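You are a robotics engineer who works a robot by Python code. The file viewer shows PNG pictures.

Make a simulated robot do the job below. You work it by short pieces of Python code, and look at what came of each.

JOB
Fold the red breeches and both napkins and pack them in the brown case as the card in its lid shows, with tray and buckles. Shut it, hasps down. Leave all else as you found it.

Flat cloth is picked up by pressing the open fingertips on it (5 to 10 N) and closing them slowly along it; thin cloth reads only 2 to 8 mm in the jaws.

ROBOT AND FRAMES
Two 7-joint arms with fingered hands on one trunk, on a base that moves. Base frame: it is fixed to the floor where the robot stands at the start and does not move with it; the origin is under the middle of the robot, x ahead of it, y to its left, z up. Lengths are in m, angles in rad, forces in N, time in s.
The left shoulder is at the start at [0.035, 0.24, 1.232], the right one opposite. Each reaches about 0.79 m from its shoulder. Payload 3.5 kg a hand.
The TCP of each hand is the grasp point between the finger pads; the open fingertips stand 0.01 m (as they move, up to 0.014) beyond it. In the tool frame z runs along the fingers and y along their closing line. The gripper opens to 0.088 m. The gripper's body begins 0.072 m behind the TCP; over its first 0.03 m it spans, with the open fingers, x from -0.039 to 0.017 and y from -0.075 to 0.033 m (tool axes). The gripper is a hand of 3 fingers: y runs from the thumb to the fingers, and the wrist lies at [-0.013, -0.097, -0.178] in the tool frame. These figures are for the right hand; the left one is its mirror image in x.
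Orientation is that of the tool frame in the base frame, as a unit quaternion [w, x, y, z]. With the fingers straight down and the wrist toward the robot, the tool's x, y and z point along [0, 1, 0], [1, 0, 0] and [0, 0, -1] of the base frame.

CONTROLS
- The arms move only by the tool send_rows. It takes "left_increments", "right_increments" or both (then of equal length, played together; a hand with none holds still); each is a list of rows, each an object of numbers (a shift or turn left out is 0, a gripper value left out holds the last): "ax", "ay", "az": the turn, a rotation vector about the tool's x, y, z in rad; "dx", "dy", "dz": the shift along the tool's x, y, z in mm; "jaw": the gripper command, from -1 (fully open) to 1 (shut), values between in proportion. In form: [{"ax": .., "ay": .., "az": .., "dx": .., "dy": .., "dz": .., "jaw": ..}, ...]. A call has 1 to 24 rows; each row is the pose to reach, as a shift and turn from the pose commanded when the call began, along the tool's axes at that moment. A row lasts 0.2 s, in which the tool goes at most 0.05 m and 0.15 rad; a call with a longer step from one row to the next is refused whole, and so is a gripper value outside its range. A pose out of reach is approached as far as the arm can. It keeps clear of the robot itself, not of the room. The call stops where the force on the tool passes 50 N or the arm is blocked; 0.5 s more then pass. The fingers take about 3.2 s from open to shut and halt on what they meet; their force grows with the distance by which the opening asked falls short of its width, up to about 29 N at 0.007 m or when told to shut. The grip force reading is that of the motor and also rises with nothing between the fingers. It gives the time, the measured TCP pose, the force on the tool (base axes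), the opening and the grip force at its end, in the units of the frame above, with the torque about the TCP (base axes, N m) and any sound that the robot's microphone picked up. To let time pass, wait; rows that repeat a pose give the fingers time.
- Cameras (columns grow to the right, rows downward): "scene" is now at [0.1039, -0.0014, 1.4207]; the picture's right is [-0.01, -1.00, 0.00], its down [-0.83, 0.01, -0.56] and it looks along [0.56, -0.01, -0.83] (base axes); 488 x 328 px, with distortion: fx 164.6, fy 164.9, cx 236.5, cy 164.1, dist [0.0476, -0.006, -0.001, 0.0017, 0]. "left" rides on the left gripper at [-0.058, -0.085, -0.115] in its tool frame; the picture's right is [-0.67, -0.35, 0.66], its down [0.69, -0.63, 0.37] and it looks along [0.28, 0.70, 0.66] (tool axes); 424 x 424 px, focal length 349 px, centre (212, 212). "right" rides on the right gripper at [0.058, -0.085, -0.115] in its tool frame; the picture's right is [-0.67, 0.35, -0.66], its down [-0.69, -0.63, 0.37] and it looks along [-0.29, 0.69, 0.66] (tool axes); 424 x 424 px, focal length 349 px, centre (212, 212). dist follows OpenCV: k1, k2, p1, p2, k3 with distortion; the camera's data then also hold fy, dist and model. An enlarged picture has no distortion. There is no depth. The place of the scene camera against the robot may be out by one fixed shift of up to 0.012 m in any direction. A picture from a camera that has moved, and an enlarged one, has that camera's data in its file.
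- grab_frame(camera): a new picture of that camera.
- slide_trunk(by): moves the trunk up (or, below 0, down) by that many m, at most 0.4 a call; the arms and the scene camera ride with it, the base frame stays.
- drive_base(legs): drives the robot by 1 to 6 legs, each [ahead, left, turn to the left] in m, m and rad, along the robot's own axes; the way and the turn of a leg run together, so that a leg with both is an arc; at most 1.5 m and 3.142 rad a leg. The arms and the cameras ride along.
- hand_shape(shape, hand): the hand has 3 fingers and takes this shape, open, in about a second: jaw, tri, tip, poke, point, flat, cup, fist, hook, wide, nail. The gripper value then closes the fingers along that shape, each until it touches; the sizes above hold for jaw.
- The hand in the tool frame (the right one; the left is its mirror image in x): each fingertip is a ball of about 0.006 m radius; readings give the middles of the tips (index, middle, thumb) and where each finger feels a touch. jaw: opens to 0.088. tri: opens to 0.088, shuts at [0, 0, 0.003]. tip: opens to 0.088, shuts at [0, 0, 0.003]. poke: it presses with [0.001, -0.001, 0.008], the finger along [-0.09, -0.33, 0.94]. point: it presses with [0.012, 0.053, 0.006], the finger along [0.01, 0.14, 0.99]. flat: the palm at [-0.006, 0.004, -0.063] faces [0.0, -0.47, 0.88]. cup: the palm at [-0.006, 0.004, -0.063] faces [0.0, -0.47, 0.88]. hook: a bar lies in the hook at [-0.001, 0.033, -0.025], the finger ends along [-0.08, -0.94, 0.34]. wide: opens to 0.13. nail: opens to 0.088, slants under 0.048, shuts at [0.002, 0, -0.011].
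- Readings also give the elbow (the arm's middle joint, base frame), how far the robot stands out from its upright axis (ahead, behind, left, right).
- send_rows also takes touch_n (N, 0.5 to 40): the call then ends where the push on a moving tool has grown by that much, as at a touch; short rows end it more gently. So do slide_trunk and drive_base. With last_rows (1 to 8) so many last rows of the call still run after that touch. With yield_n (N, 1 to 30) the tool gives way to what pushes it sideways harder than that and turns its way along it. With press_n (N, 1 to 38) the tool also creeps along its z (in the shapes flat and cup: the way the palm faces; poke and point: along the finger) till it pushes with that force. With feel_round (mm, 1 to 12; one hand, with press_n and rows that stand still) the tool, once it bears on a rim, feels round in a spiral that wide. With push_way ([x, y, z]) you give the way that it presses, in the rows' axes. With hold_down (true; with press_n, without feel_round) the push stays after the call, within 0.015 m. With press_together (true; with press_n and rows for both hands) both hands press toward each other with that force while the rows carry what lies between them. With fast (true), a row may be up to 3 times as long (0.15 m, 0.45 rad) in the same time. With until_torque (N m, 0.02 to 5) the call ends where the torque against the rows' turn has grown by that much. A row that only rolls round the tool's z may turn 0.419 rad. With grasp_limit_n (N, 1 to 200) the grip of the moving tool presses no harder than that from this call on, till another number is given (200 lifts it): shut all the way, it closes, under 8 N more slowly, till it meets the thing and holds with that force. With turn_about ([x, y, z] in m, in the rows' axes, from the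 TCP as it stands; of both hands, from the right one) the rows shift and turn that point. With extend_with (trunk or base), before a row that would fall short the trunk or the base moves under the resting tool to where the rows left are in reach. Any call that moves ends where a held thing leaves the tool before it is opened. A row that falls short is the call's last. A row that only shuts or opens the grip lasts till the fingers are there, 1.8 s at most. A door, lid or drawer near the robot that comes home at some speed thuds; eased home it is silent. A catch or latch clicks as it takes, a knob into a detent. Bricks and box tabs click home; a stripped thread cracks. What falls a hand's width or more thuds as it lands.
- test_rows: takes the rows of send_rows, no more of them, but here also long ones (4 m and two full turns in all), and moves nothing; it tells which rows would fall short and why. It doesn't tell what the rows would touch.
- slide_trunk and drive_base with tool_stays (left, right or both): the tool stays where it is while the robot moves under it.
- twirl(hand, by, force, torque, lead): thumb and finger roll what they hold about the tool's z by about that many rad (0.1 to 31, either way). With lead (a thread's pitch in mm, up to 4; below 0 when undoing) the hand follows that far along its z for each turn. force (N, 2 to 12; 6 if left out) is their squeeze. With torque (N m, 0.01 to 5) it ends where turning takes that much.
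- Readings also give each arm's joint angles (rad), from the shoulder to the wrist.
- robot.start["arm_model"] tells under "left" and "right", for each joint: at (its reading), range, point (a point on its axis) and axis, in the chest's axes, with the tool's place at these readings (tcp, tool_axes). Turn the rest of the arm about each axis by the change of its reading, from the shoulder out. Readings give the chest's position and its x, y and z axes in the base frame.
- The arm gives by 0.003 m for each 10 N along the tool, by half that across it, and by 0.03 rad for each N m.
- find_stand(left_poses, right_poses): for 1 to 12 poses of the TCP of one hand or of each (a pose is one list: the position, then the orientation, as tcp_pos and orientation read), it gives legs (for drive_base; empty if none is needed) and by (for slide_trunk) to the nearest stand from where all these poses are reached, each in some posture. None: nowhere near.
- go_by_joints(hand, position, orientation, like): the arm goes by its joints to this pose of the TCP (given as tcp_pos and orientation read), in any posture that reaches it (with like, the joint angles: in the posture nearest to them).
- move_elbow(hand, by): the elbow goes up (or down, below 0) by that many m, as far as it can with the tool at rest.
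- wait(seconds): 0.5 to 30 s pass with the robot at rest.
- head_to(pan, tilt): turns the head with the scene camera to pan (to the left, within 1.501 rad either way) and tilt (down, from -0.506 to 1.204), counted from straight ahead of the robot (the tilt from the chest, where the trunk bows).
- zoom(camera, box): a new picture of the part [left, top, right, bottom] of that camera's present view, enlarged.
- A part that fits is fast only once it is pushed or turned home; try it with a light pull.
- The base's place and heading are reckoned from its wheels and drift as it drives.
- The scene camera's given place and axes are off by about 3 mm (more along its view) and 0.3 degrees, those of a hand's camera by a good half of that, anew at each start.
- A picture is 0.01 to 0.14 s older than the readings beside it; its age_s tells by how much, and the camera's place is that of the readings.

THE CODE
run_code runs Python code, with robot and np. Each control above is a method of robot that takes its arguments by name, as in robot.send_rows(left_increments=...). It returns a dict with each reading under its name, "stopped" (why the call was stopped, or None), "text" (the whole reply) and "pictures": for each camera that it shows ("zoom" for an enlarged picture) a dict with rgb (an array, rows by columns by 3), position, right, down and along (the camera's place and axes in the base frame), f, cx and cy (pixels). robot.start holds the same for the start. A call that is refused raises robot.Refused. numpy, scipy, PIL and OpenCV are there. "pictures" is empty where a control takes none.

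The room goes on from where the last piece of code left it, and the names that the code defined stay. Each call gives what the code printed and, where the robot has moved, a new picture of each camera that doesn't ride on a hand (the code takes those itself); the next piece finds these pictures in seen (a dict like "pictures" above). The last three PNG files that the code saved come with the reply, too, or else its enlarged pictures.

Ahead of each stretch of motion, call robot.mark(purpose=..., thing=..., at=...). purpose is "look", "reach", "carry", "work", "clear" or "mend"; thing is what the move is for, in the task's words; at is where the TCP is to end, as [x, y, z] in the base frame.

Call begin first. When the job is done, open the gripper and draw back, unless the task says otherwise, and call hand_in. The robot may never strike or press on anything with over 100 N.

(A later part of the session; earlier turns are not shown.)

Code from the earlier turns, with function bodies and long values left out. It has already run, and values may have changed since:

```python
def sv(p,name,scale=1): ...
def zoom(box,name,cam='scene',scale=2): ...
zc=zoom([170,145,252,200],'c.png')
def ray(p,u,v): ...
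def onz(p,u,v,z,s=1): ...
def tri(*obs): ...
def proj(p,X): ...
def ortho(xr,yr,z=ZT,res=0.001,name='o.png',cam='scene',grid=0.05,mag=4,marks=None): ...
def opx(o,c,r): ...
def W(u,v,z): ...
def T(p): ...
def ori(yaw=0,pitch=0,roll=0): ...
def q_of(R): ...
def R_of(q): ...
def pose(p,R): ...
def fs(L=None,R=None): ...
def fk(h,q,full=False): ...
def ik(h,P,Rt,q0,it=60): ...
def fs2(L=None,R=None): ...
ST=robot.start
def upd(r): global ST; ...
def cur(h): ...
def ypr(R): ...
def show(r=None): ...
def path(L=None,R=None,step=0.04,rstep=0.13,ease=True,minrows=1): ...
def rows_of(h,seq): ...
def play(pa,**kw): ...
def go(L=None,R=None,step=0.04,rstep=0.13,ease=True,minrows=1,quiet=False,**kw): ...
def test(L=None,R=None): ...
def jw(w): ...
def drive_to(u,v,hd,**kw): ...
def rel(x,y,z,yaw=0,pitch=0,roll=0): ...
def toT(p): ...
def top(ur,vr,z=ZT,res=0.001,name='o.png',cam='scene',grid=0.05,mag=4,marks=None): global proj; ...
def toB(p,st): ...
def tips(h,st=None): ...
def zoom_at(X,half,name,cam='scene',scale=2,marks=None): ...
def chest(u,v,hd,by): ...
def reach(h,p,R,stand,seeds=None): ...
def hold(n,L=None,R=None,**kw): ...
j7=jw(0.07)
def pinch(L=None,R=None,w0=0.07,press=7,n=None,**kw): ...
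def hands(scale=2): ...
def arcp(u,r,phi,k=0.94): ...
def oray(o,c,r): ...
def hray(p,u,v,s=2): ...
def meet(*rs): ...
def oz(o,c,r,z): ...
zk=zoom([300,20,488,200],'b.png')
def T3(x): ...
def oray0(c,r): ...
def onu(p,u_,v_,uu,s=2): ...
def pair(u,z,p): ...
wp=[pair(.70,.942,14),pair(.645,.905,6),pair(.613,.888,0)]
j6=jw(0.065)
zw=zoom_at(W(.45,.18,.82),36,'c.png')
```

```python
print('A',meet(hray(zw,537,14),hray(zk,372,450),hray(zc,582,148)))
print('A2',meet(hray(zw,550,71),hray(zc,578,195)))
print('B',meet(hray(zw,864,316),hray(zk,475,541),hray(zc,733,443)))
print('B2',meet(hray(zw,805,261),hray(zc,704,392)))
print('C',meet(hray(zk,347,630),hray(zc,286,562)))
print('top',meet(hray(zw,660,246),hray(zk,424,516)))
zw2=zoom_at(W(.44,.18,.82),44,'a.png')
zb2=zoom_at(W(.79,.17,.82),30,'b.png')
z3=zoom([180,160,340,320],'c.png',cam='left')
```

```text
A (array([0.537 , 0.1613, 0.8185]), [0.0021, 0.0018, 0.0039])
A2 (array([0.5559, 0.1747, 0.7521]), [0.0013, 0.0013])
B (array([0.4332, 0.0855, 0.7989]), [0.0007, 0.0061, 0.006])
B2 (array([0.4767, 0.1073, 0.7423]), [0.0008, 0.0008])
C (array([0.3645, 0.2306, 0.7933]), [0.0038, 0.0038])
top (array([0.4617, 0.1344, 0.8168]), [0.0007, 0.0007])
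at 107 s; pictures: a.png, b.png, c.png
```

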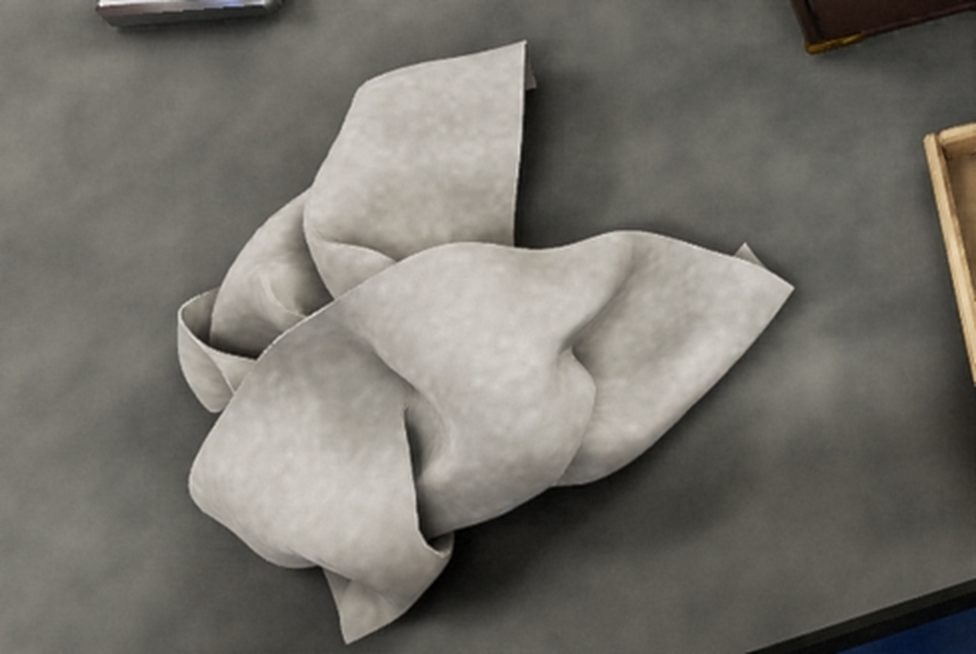

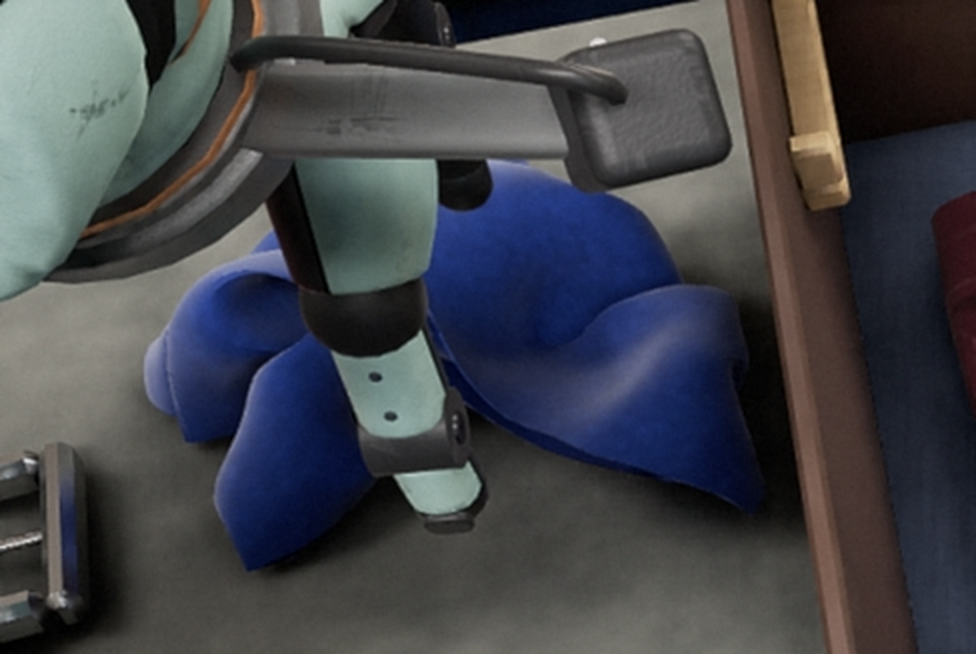

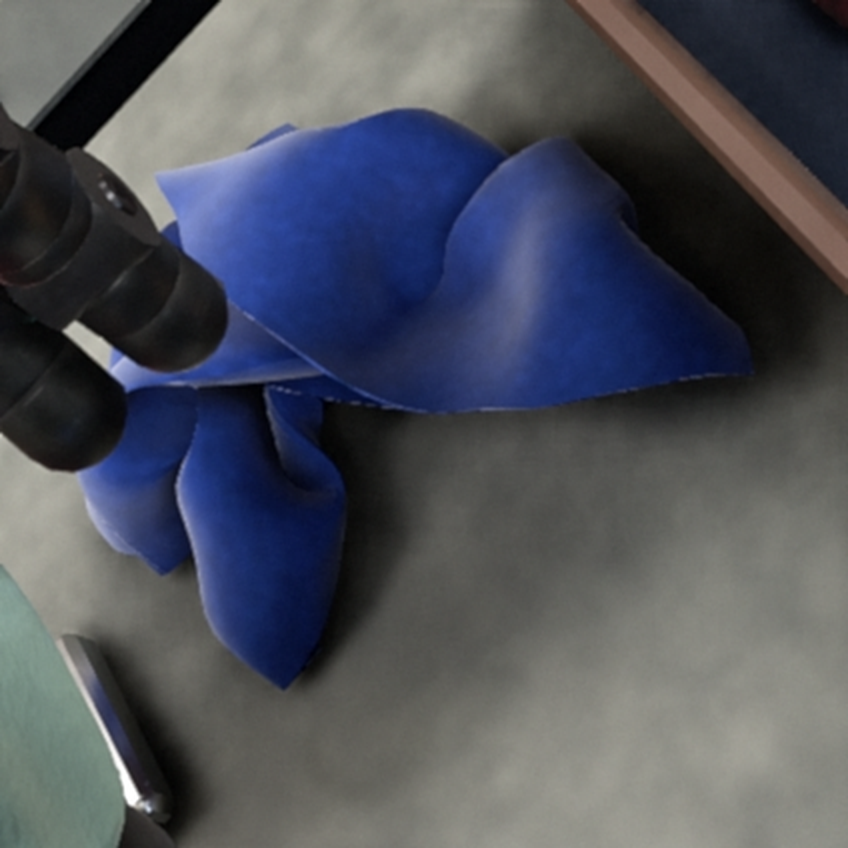

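```python
robot.mark(purpose='reach',thing='white napkin',at=W(.437,.105,.806).tolist())
drive_to(0.04,0.50,0)
upd(robot.head_to(pan=-0.1,tilt=0.9))
o=top([0.3,0.62],[0.0,0.36],z=0.805,res=0.0004,name='a.png')
zw3=zoom_at(W(.44,.18,.82),40,'b.png')
hp=hands()
sv(zw3,'a.png',2);o=top([0.3,0.62],[0.0,0.36],z=0.805,res=0.0004,name='c.png')
```

```text
t 109.8 stopped: None
  left T [0.5186 0.5907 1.0499] ypr [-0.4 -0.   0.2] F [-0.9, -0.5, 0.0] w 0.065 g 0.2 elb [0.36 0.88 1.22] q [ 1.34  0.84 -1.16  2.04  1.45 -1.86  2.04]
  right T [0.4954 0.2718 1.0608] ypr [-0.8  0.  -0.2] F [0.0, 0.8, -0.6] w 0.0634 g 0.0 elb [0.25 0.02 1.27] q [ 1.25  1.4  -1.16  2.25  1.41 -1.46  1.7 ]
  base [0.0444 0.5096] -0.2 chest [0.0343 0.5095 1.2318] bow 0.062 trunk [-0.307, 0.147] out [0.54, 0.26, 0.44, 0.56]
at 111 s; pictures: scene, b.png, a.png, c.png
```

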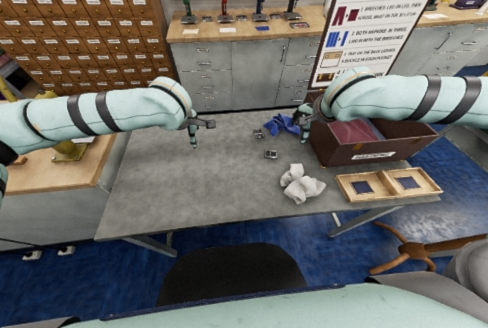

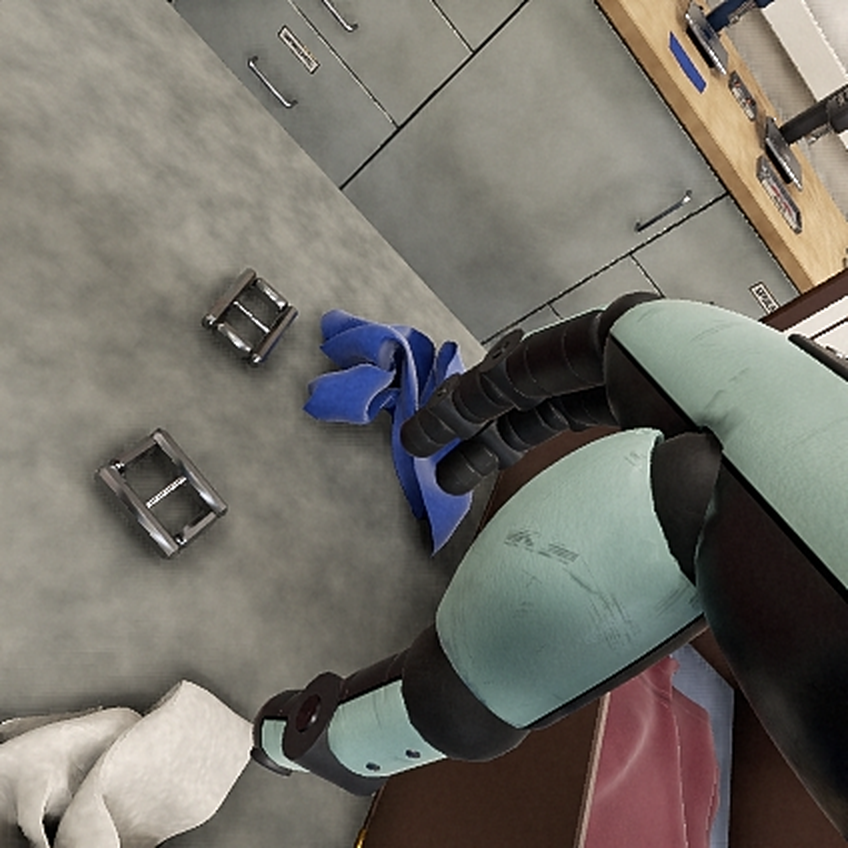

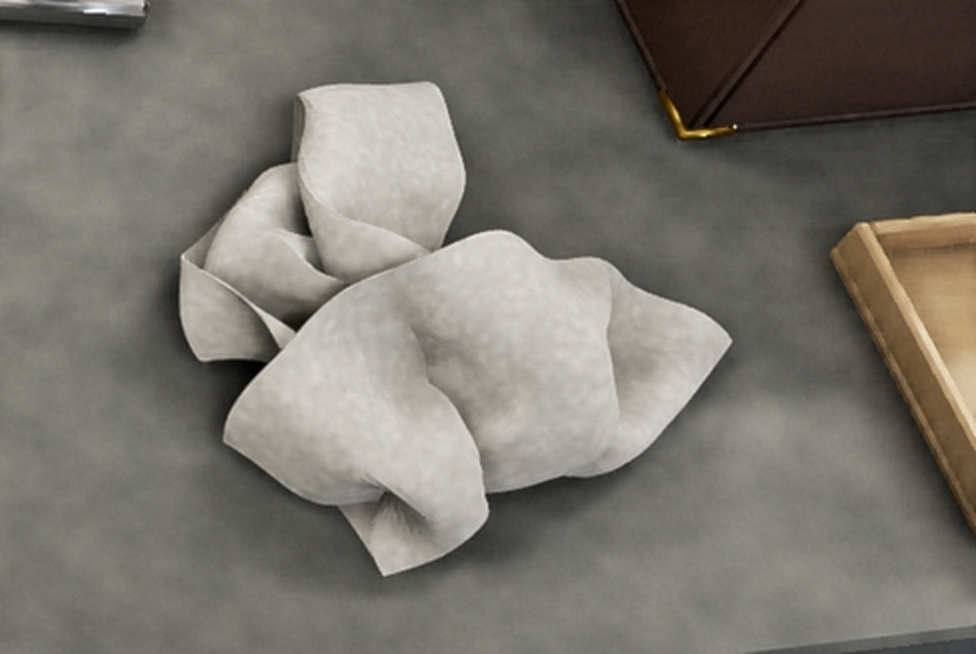

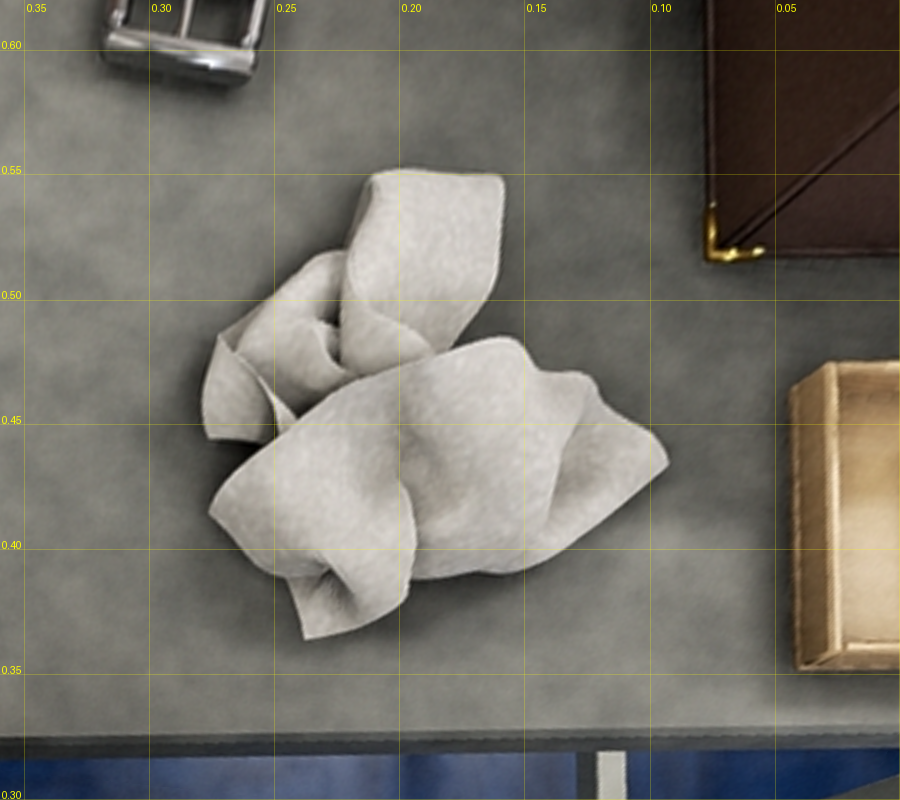

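```python
R=[(W(.445,.14,.93),ori(0),j7),(W(.438,.113,.86),ori(0,1),j7),(W(.438,.113,.813),ori(0,1),j7)]
test(None,R)
go(None,R,quiet=True)
hold(6,None,True,press_n=5)
pr=robot.grab_frame(camera='right')['pictures']['right']; sv(pr,'a.png',2)
robot.mark(purpose='work',thing='white napkin',at=W(.438,.113,.806).tolist())
def pinch(L=None,R=None,w0=0.07,press=7,dw=0.008,**kw):
    n=max(2,int(round((w0-0.014)/dw)));a={}
    ws=list(np.linspace(w0,0.014,n+1)[1:])+[0,0]
    for h,s in(('left',L),('right',R)):
        if s is None: continue
        a[h+'_increments']=[dict(dy=float(s*(w0-max(w,0.006))/2*1000),jaw=jw(w)) for w in ws]
    if press: kw['press_n']=press
    r=upd(robot.send_rows(**a,**kw));show(r);return r
pinch(R=0,w0=0.07,press=5)
print(ST['right_fingertips'])
pr=robot.grab_frame(camera='right')['pictures']['right']; sv(pr,'b.png',2)
```

```text
9 rows: every row is in reach
right fingertips at the last pose, as now bent (base frame): [[0.49, 0.04, 0.81], [0.487, 0.026, 0.809], [0.413, 0.048, 0.81]]
t 115.2 stopped: None
  left T [0.5185 0.5897 1.0499] ypr [-0.4 -0.   0.2] F [-0.6, -1.5, 0.3] w 0.065 g 0.0 elb [0.36 0.88 1.22] q [ 1.34  0.84 -1.16  2.04  1.45 -1.86  2.04]
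  right T [0.44   0.1134 0.8099] ypr [0.1 1.1 0. ] F [0.5, 0.9, 4.6] w 0.0678 g 0.0 elb [ 0.16 -0.02  1.18] q [ 0.53  1.43 -1.24  1.88  0.37 -0.61  1.62]
  base [0.0444 0.5094] -0.2 chest [0.0332 0.5085 1.2318] bow 0.061 trunk [-0.307, 0.147] out [0.54, 0.26, 0.44, 0.59]
  > left_mean force: [-0.72, -1.43, 0.28]
  > right_mean force: [0.18, 1.05, 2.75]
  > right_touch: [-, [-0.0082, 0.0414, 0.0103], [0.0033, -0.0463, 0.0083]]
  > right joints allow a turn about the tool's z of: [3.142, -5.236]
t 116.5 stopped: stopped in row 2 (right hand): the held thing left the tool; the commanded pose is now the measured one
  left T [0.5186 0.5898 1.05  ] ypr [-0.4 -0.   0.2] F [-0.6, -1.3, -0.4] w 0.065 g 0.0 elb [0.36 0.88 1.22] q [ 1.34  0.84 -1.16  2.04  1.45 -1.86  2.04]
  right T [0.4404 0.1135 0.8112] ypr [-0.   0.7  0.1] F [1.9, 1.5, 5.3] w 0.0592 g 0.1 elb [ 0.16 -0.02  1.18] q [ 0.54  1.43 -1.25  1.88  0.39 -0.61  1.61]
  base [0.0444 0.5094] -0.2 chest [0.0335 0.5084 1.2318] bow 0.061 trunk [-0.307, 0.147] out [0.54, 0.26, 0.44, 0.59]
  > left_mean force: [-0.71, -1.58, 0.25]
  > right_mean force: [-0.73, -0.19, 5.89]
  > right joints allow a turn about the tool's z of: [2.967, -5.236]
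  > stopped in row 2 (right hand): the held thing left the tool; the commanded pose is now the measured one
[[0.0057, 0.0353, 0.0042], [-0.0087, 0.0329, 0.0041], [-0.0006, -0.0377, 0.0028]]
at 117 s; pictures: scene, a.png, b.png
```

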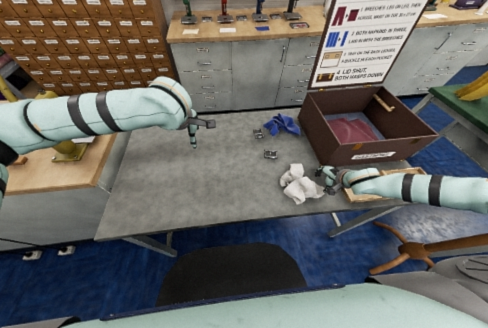

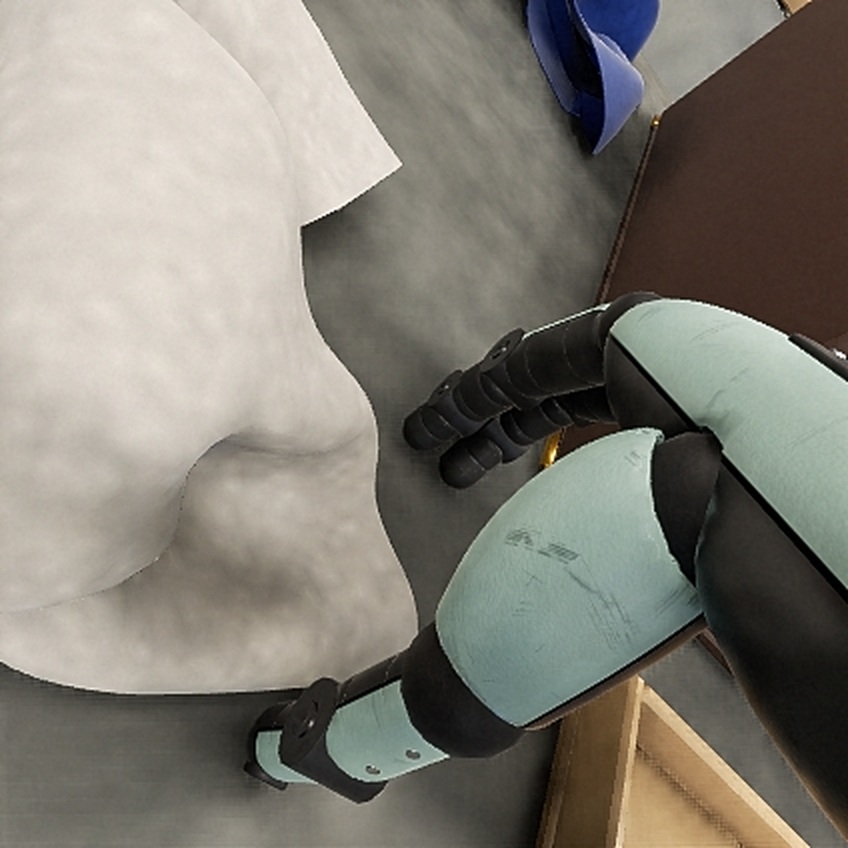

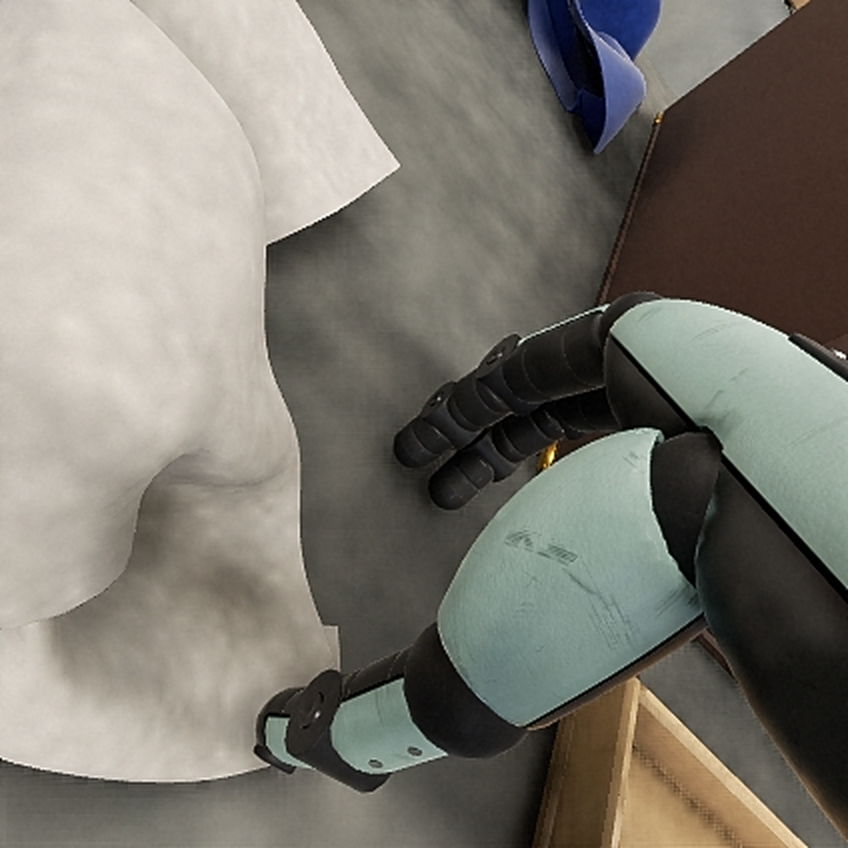

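```python
o=top([0.3,0.62],[0.0,0.36],z=0.805,res=0.0004,name='a.png',marks=[T(x) for x in tips('right')])
o2=top([0.34,0.56],[0.04,0.26],z=0.803,res=0.0003,name='b.png',cam='right',mag=1,grid=0.02,marks=[T(x) for x in tips('right')])
```

```text
at 117 s; pictures: a.png, b.png
```

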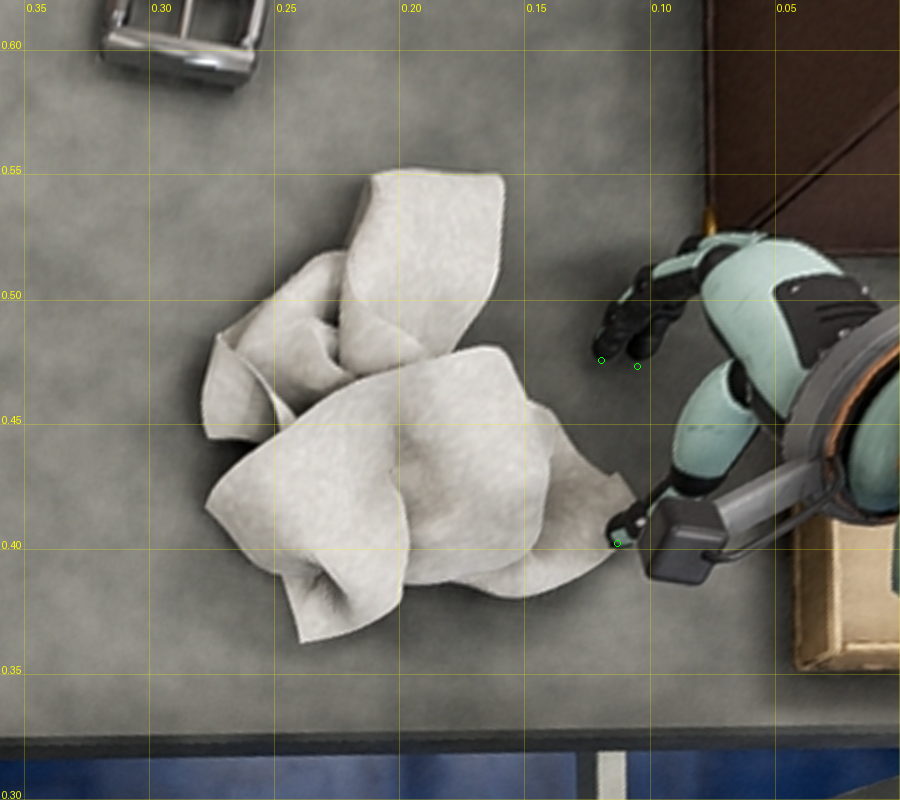

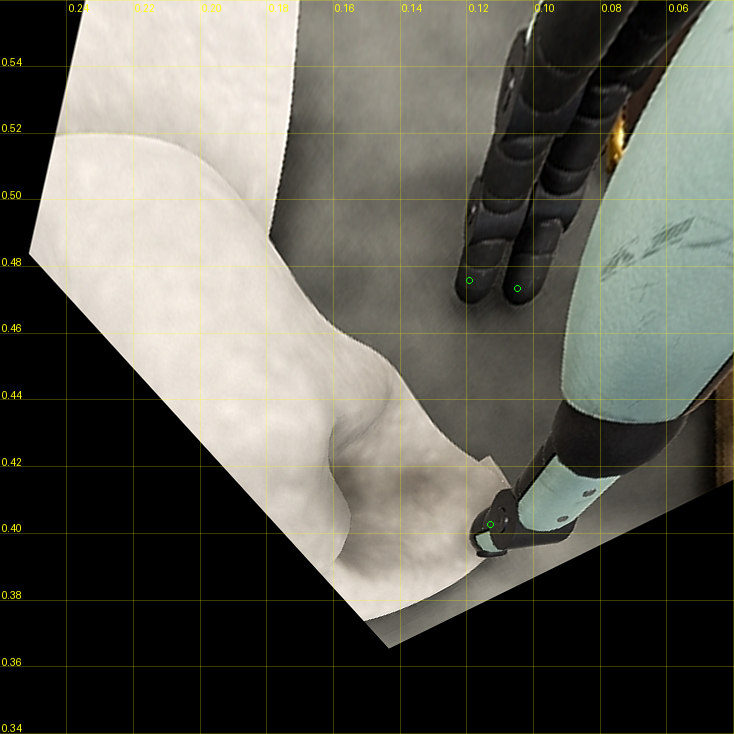

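```python
robot.mark(purpose='mend',thing='white napkin',at=W(.411,.128,.81).tolist())
R=[(W(.438,.114,.84),ori(0,1),j7),(W(.415,.126,.84),ori(-5,1),j7),(W(.411,.128,.8105),ori(-5,1),j7)]
go(None,R,step=0.02)
o2=top([0.34,0.56],[0.04,0.26],z=0.803,res=0.0003,name='a.png',cam='right',mag=1,grid=0.02,marks=[T(x) for x in tips('right')])
```

```text
t 118.3 stopped: None
  left T [0.5181 0.5895 1.0503] ypr [-0.4 -0.   0.2] F [-1.2, -1.4, -0.6] w 0.065 g 0.0 elb [0.36 0.88 1.22] q [ 1.34  0.84 -1.16  2.04  1.45 -1.86  2.04]
  right T [0.4108 0.1276 0.8099] ypr [-5.   1.1 -0. ] F [-0.8, -0.1, 4.5] w 0.0691 g 0.0 elb [ 0.15 -0.02  1.18] q [ 0.42  1.43 -1.18  2.    0.32 -0.79  1.8 ]
  base [0.0444 0.5094] -0.2 chest [0.033  0.5083 1.2319] bow 0.061 trunk [-0.307, 0.147] out [0.54, 0.26, 0.44, 0.6]
  > right_touch: [-, [-0.0084, 0.042, 0.0096], [0.0012, -0.0454, 0.0082]]
  > right joints allow a turn about the tool's z of: [3.142, -5.236]
at 118 s; pictures: scene, a.png
```

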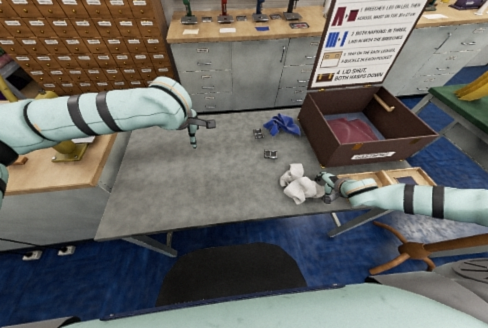

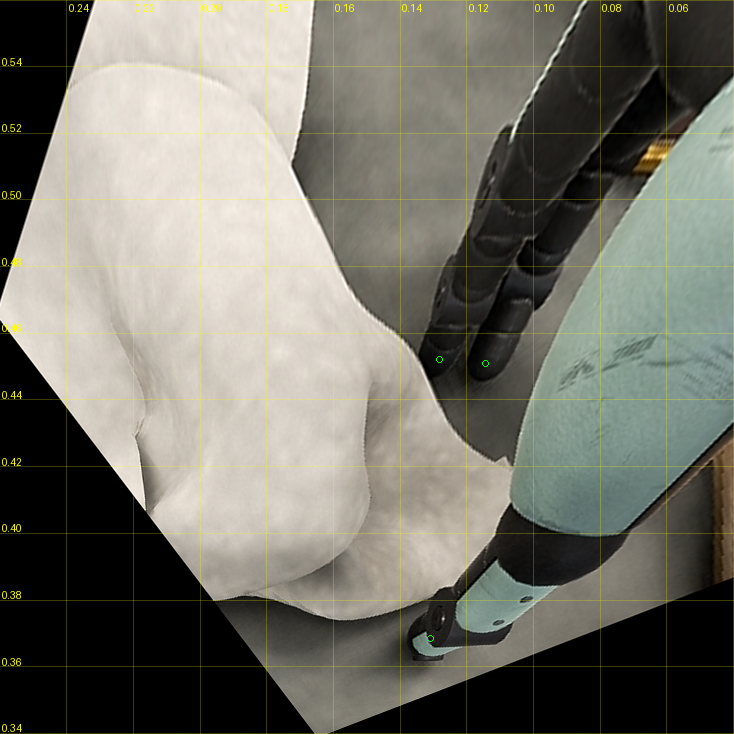

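```python
ZT=0.799
robot.mark(purpose='work',thing='white napkin',at=W(.411,.128,.81).tolist())
r=pinch(R=0,w0=0.07,press=4,dw=0.012)
print(ST['right_fingertips'])
pr=robot.grab_frame(camera='right')['pictures']['right']; sv(pr,'b.png',2)
```

```text
t 123.1 stopped: None
  left T [0.5184 0.5898 1.0501] ypr [-0.4 -0.   0.2] F [-1.4, -0.9, -0.1] w 0.065 g 0.1 elb [0.36 0.88 1.22] q [ 1.34  0.84 -1.16  2.04  1.45 -1.86  2.04]
  right T [0.411  0.1279 0.81  ] ypr [-4.9  1.2  0.1] F [-1.7, 1.5, 5.1] w 0.0051 g 29.2 elb [ 0.15 -0.02  1.18] q [ 0.42  1.43 -1.18  2.    0.32 -0.79  1.8 ]
  base [0.0444 0.5094] -0.2 chest [0.0328 0.5085 1.2318] bow 0.061 trunk [-0.307, 0.147] out [0.54, 0.26, 0.44, 0.6]
  > left_mean force: [-1.11, -1.16, -0.38]
  > right_mean force: [-0.45, 1.15, 3.85]
  > right joints allow a turn about the tool's z of: [3.142, -5.236]
[[0.005, 0.0073, 0.0021], [-0.0075, 0.006, 0.0023], [0.0007, -0.0033, -0.0002]]
at 123 s; pictures: scene, b.png
```

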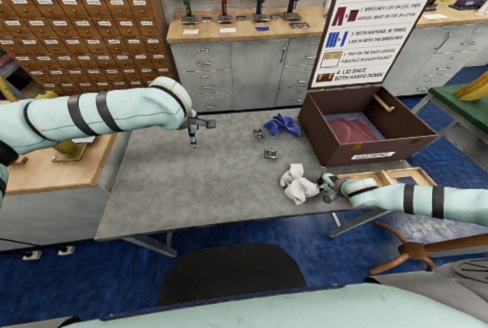

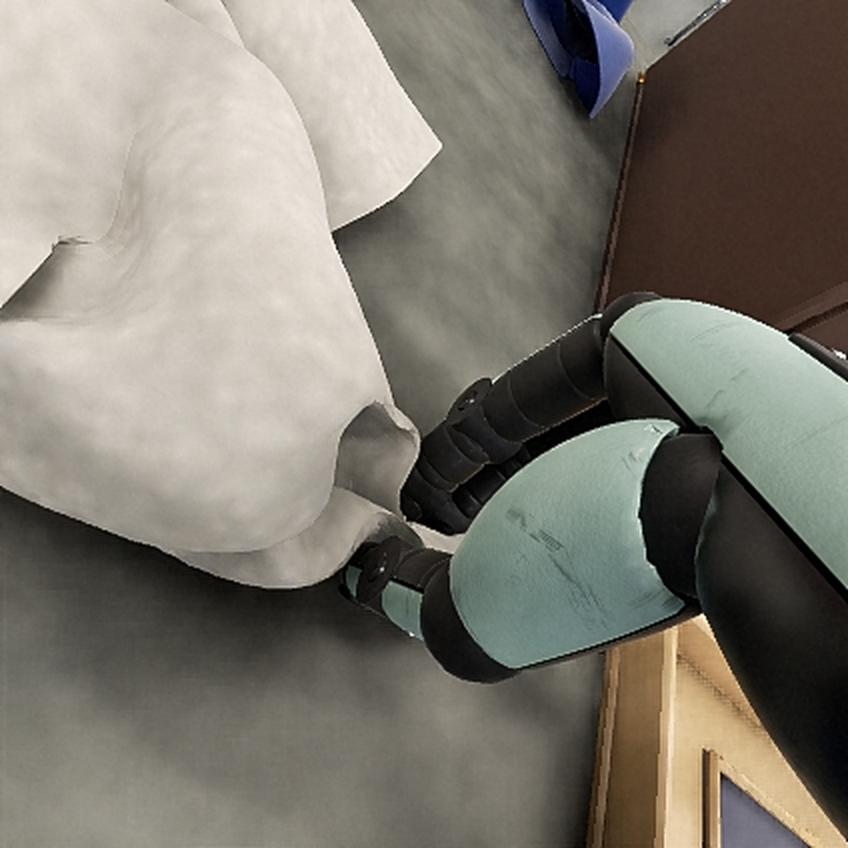

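```python
R=[(W(.42,.15,.92),ori(0,0,15)),(W(.45,.22,1.10),ori(0,5,35)),(W(.52,.42,1.23),ori(0,10,45))]
L=[(W(.51,.63,1.04),ori(0,0,-15),j6),(W(.49,.68,1.02),ori(0,0,-35),j6),(W(.48,.72,1.0),ori(0,0,-65),j6)]
test(L,R)
robot.mark(purpose='carry',thing='white napkin',at=R[-1][0].tolist())
go(L,R,step=0.035)
hp=hands(); zz=zoom([130,0,370,200],'c.png')
```

```text
16 rows: every row is in reach
left fingertips at the last pose, as now bent (base frame): [[0.626, 0.621, 1.002], [0.627, 0.629, 0.989], [0.551, 0.637, 0.998]]
right fingertips at the last pose, as now bent (base frame): [[0.588, 0.335, 1.228], [0.586, 0.326, 1.22], [0.577, 0.334, 1.225]]
t 128.1 stopped: None
  left T [0.4805 0.7193 0.9998] ypr [ -0.4   0.3 -65.1] F [-1.1, -1.5, -2.1] w 0.065 g 0.1 elb [0.14 1.03 1.12] q [ 0.22  1.24 -0.5   1.97  2.16 -0.36  0.38]
  right T [0.52   0.4204 1.2253] ypr [-0.4  9.7 44.7] F [2.2, 1.2, -0.5] w 0.0048 g 28.9 elb [0.28 0.04 1.29] q [ 1.4   1.3  -0.97  2.22  1.34 -1.06  2.14]
  base [0.0444 0.5094] -0.2 chest [0.0336 0.5094 1.2315] bow 0.061 trunk [-0.307, 0.147] out [0.51, 0.26, 0.59, 0.53]
  > left joints allow a turn about the tool's z of: [1.571, -0.175]
  > right joints allow a turn about the tool's z of: [1.745, -0.698]
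at 129 s; pictures: scene, a.png, b.png, c.png
```

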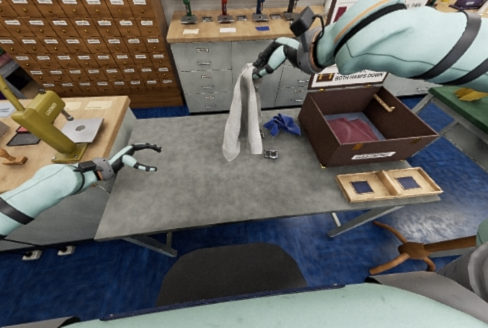

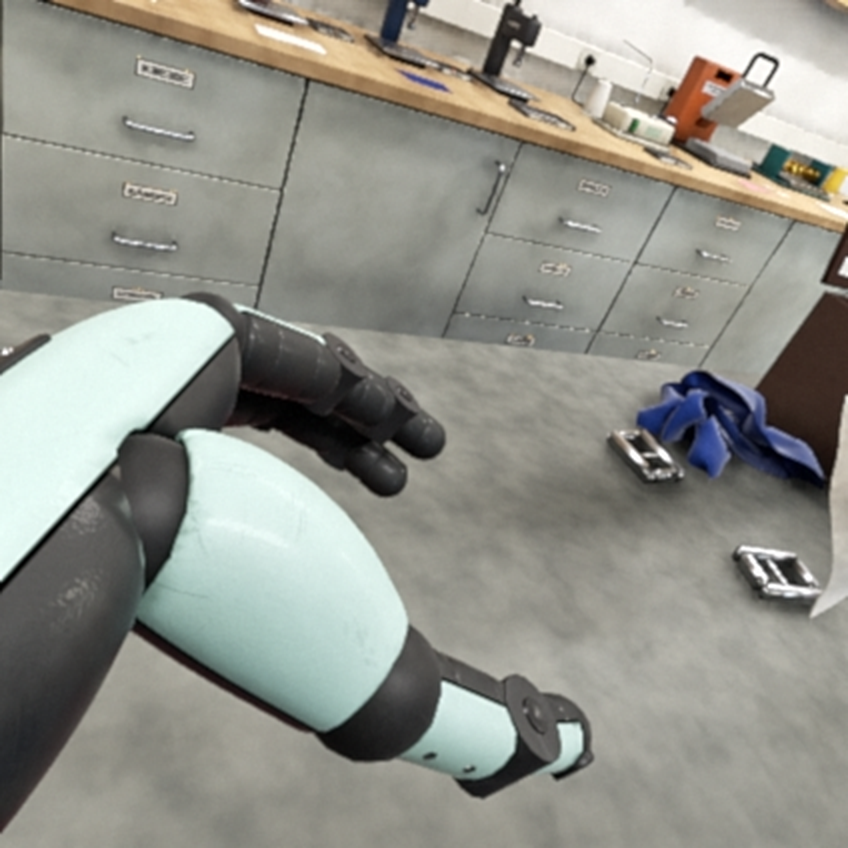

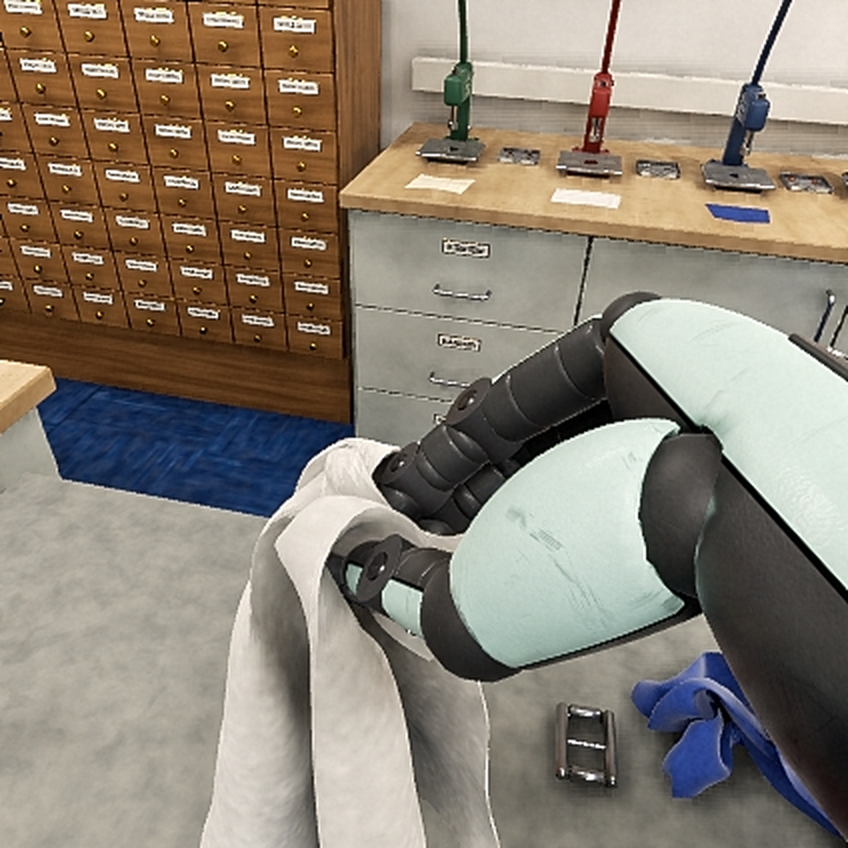

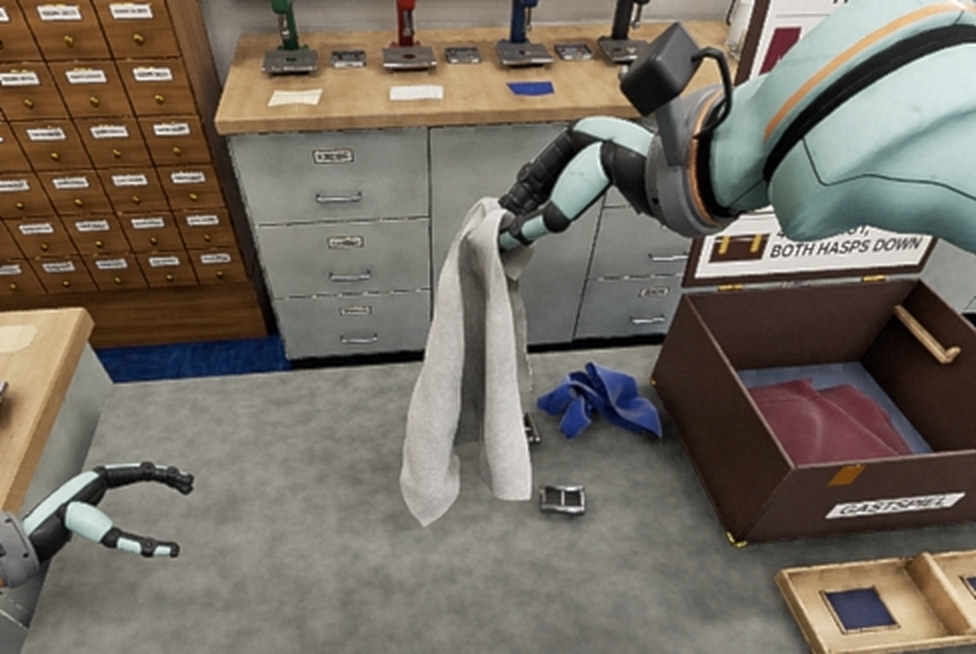

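```python
za=zoom([205,105,295,165],'a.png'); zb=zoom([205,55,295,115],'b.png')
for px in[(423,526),(530,499),(495,497),(460,442),(403,480)]: print(px,[onu(zz,*px,uu) for uu in(0.48,0.52,0.56)])
print(meet(hray(zz,423,526),hray(hp['left'],812,616)))
```

```text
(423, 526) [array([0.48 , 0.488, 0.959]), array([0.52 , 0.486, 0.904]), array([0.56 , 0.485, 0.848])]
(530, 499) [array([0.48 , 0.382, 0.99 ]), array([0.52 , 0.367, 0.939]), array([0.56 , 0.353, 0.887])]
(495, 497) [array([0.48 , 0.417, 0.998]), array([0.52 , 0.407, 0.947]), array([0.56 , 0.397, 0.896])]
(460, 442) [array([0.48 , 0.453, 1.077]), array([0.52 , 0.447, 1.035]), array([0.56 , 0.442, 0.994])]
(403, 480) [array([0.48 , 0.504, 1.033]), array([0.52 , 0.504, 0.986]), array([0.56 , 0.505, 0.94 ])]
(array([0.5033, 0.4872, 0.9225]), [0.0026, 0.0026])
at 130 s; pictures: a.png, b.png
```

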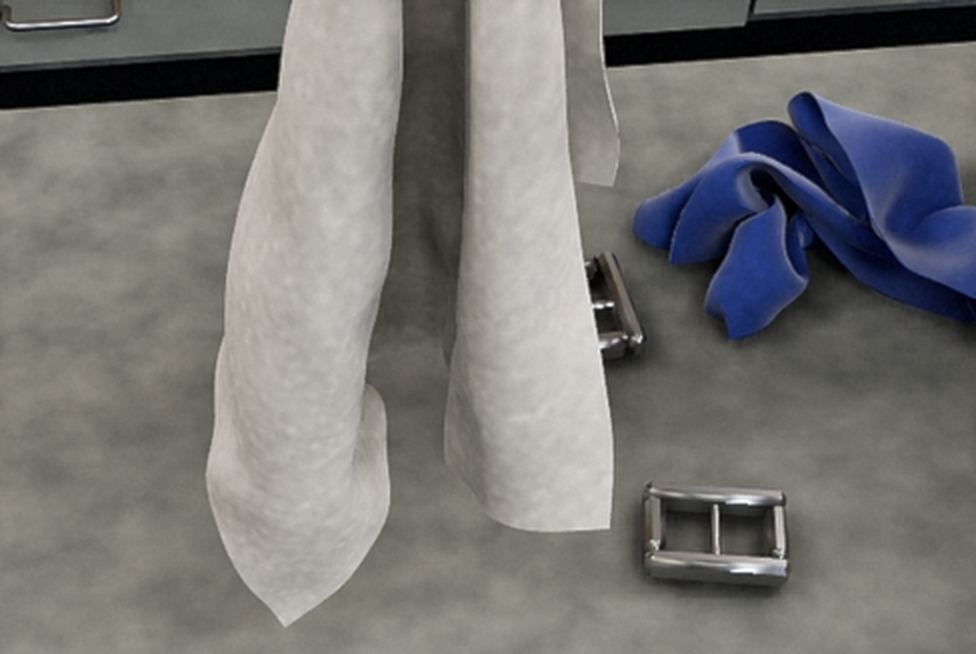

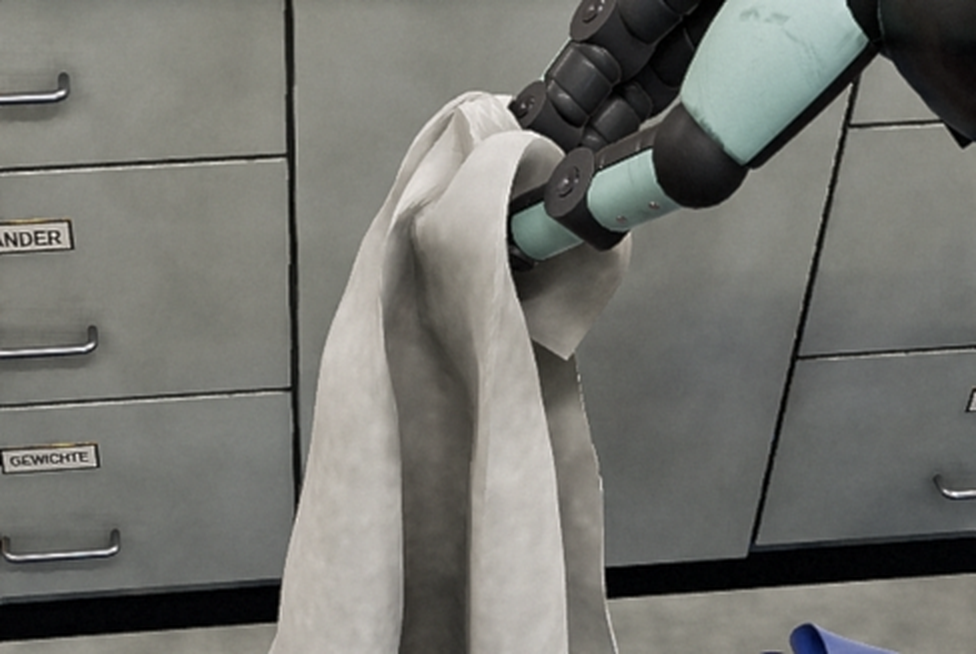

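```python
for yw,rl in[(-90,45),(-90,20),(-110,30),(-75,40)]:
    print(yw,rl);test(None,[(W(.60,.43,1.20),ori(yw,0,rl))])
for yw,rl in[(70,-90),(45,-90),(60,-75)]:
    print(yw,rl);test([(W(.48,.58,1.0),ori(yw,0,rl)),(W(.56,.49,0.99),ori(yw,0,rl))])
```

```text
-90 45
13 rows: every row is in reach
right fingertips at the last pose, as now bent (base frame): [[0.665, 0.321, 1.202], [0.656, 0.323, 1.193], [0.663, 0.332, 1.2]]
-90 20
14 rows: every row is in reach
right fingertips at the last pose, as now bent (base frame): [[0.665, 0.321, 1.2], [0.653, 0.324, 1.195], [0.663, 0.332, 1.199]]
-110 30
16 rows: right hand would fall short: row 10, 11, 12, 13, 14, 15, 16 (row 10: the arm would meet the robot's body; short by 0.008 m and 0.175 rad; another posture of the arm reaches the last pose; with extend_with the robot looks for a place from which the rows are in reach)
right fingertips at the last pose, as now bent (base frame): [[0.662, 0.32, 1.201], [0.653, 0.326, 1.194], [0.664, 0.331, 1.2]]
-75 40
11 rows: every row is in reach
right fingertips at the last pose, as now bent (base frame): [[0.667, 0.322, 1.202], [0.657, 0.322, 1.193], [0.662, 0.333, 1.2]]
70 -90
15 rows: every row is in reach
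left fingertips at the last pose, as now bent (base frame): [[0.654, 0.425, 0.994], [0.653, 0.426, 0.98], [0.615, 0.359, 0.989]]
45 -90
12 rows: every row is in reach
left fingertips at the last pose, as now bent (base frame): [[0.665, 0.413, 0.994], [0.664, 0.414, 0.98], [0.602, 0.369, 0.989]]
60 -75
13 rows: every row is in reach
left fingertips at the last pose, as now bent (base frame): [[0.66, 0.42, 0.993], [0.656, 0.423, 0.98], [0.609, 0.362, 0.988]]
at 130 s; pictures: scene
```

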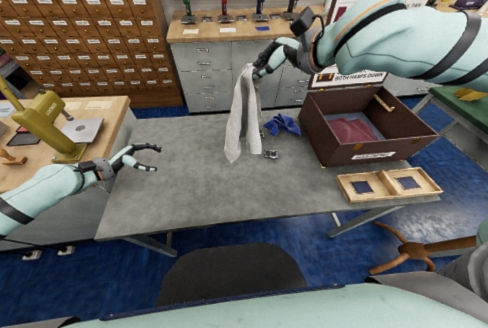

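```python
j5=jw(0.055)
R=[(W(.60,.43,1.20),ori(-90,0,25))]
L=[(W(.44,.60,0.99),ori(55,0,-85),j5)]
test(L,R)
robot.mark(purpose='reach',thing='white napkin',at=W(.55,.49,.99).tolist())
go(L,R)
upd(robot.wait(seconds=1.0))
hp=hands(); zz=zoom([170,40,330,170],'c.png')
```

```text
13 rows: right hand would fall short: row 7, 8, 9 (row 7: joint 7 at its end (1 is at the shoulder); short by 0.008 m and 0.157 rad; another posture of the arm reaches the last pose; with extend_with the robot looks for a place from which the rows are in reach)
left fingertips at the last pose, as now bent (base frame): [[0.56, 0.546, 0.994], [0.559, 0.548, 0.98], [0.506, 0.492, 0.989]]
right fingertips at the last pose, as now bent (base frame): [[0.665, 0.321, 1.2], [0.654, 0.324, 1.195], [0.663, 0.332, 1.2]]
t 132.4 stopped: None
  left T [0.4589 0.6535 0.9944] ypr [ 21.3   9.3 -75.5] F [-1.4, -2.2, -2.1] w 0.055 g 0.0 elb [0.19 1.01 1.12] q [ 0.5   1.19 -1.19  2.31  2.1   1.04 -0.26]
  right T [0.5566 0.4237 1.2147] ypr [-42.9   0.1  37.3] F [1.3, 0.8, -2.0] w 0.0045 g 29.1 elb [0.32 0.13 1.38] q [ 1.95  1.04 -1.5   2.07  1.58 -1.65  3.01]
  base [0.0444 0.5094] -0.2 chest [0.0337 0.5096 1.2317] bow 0.061 trunk [-0.307, 0.147] out [0.54, 0.26, 0.56, 0.44]
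  > right hand out of reach, approached as far as the arm can: row 7 (row 7: joint 7 at its end (1 is at the shoulder); short by 0.008 m and 0.157 rad)
  > left joints allow a turn about the tool's z of: [5.061, -0.698]
  > right joints allow a turn about the tool's z of: [0.0, -6.283]
at 134 s; pictures: scene, a.png, b.png, c.png
```

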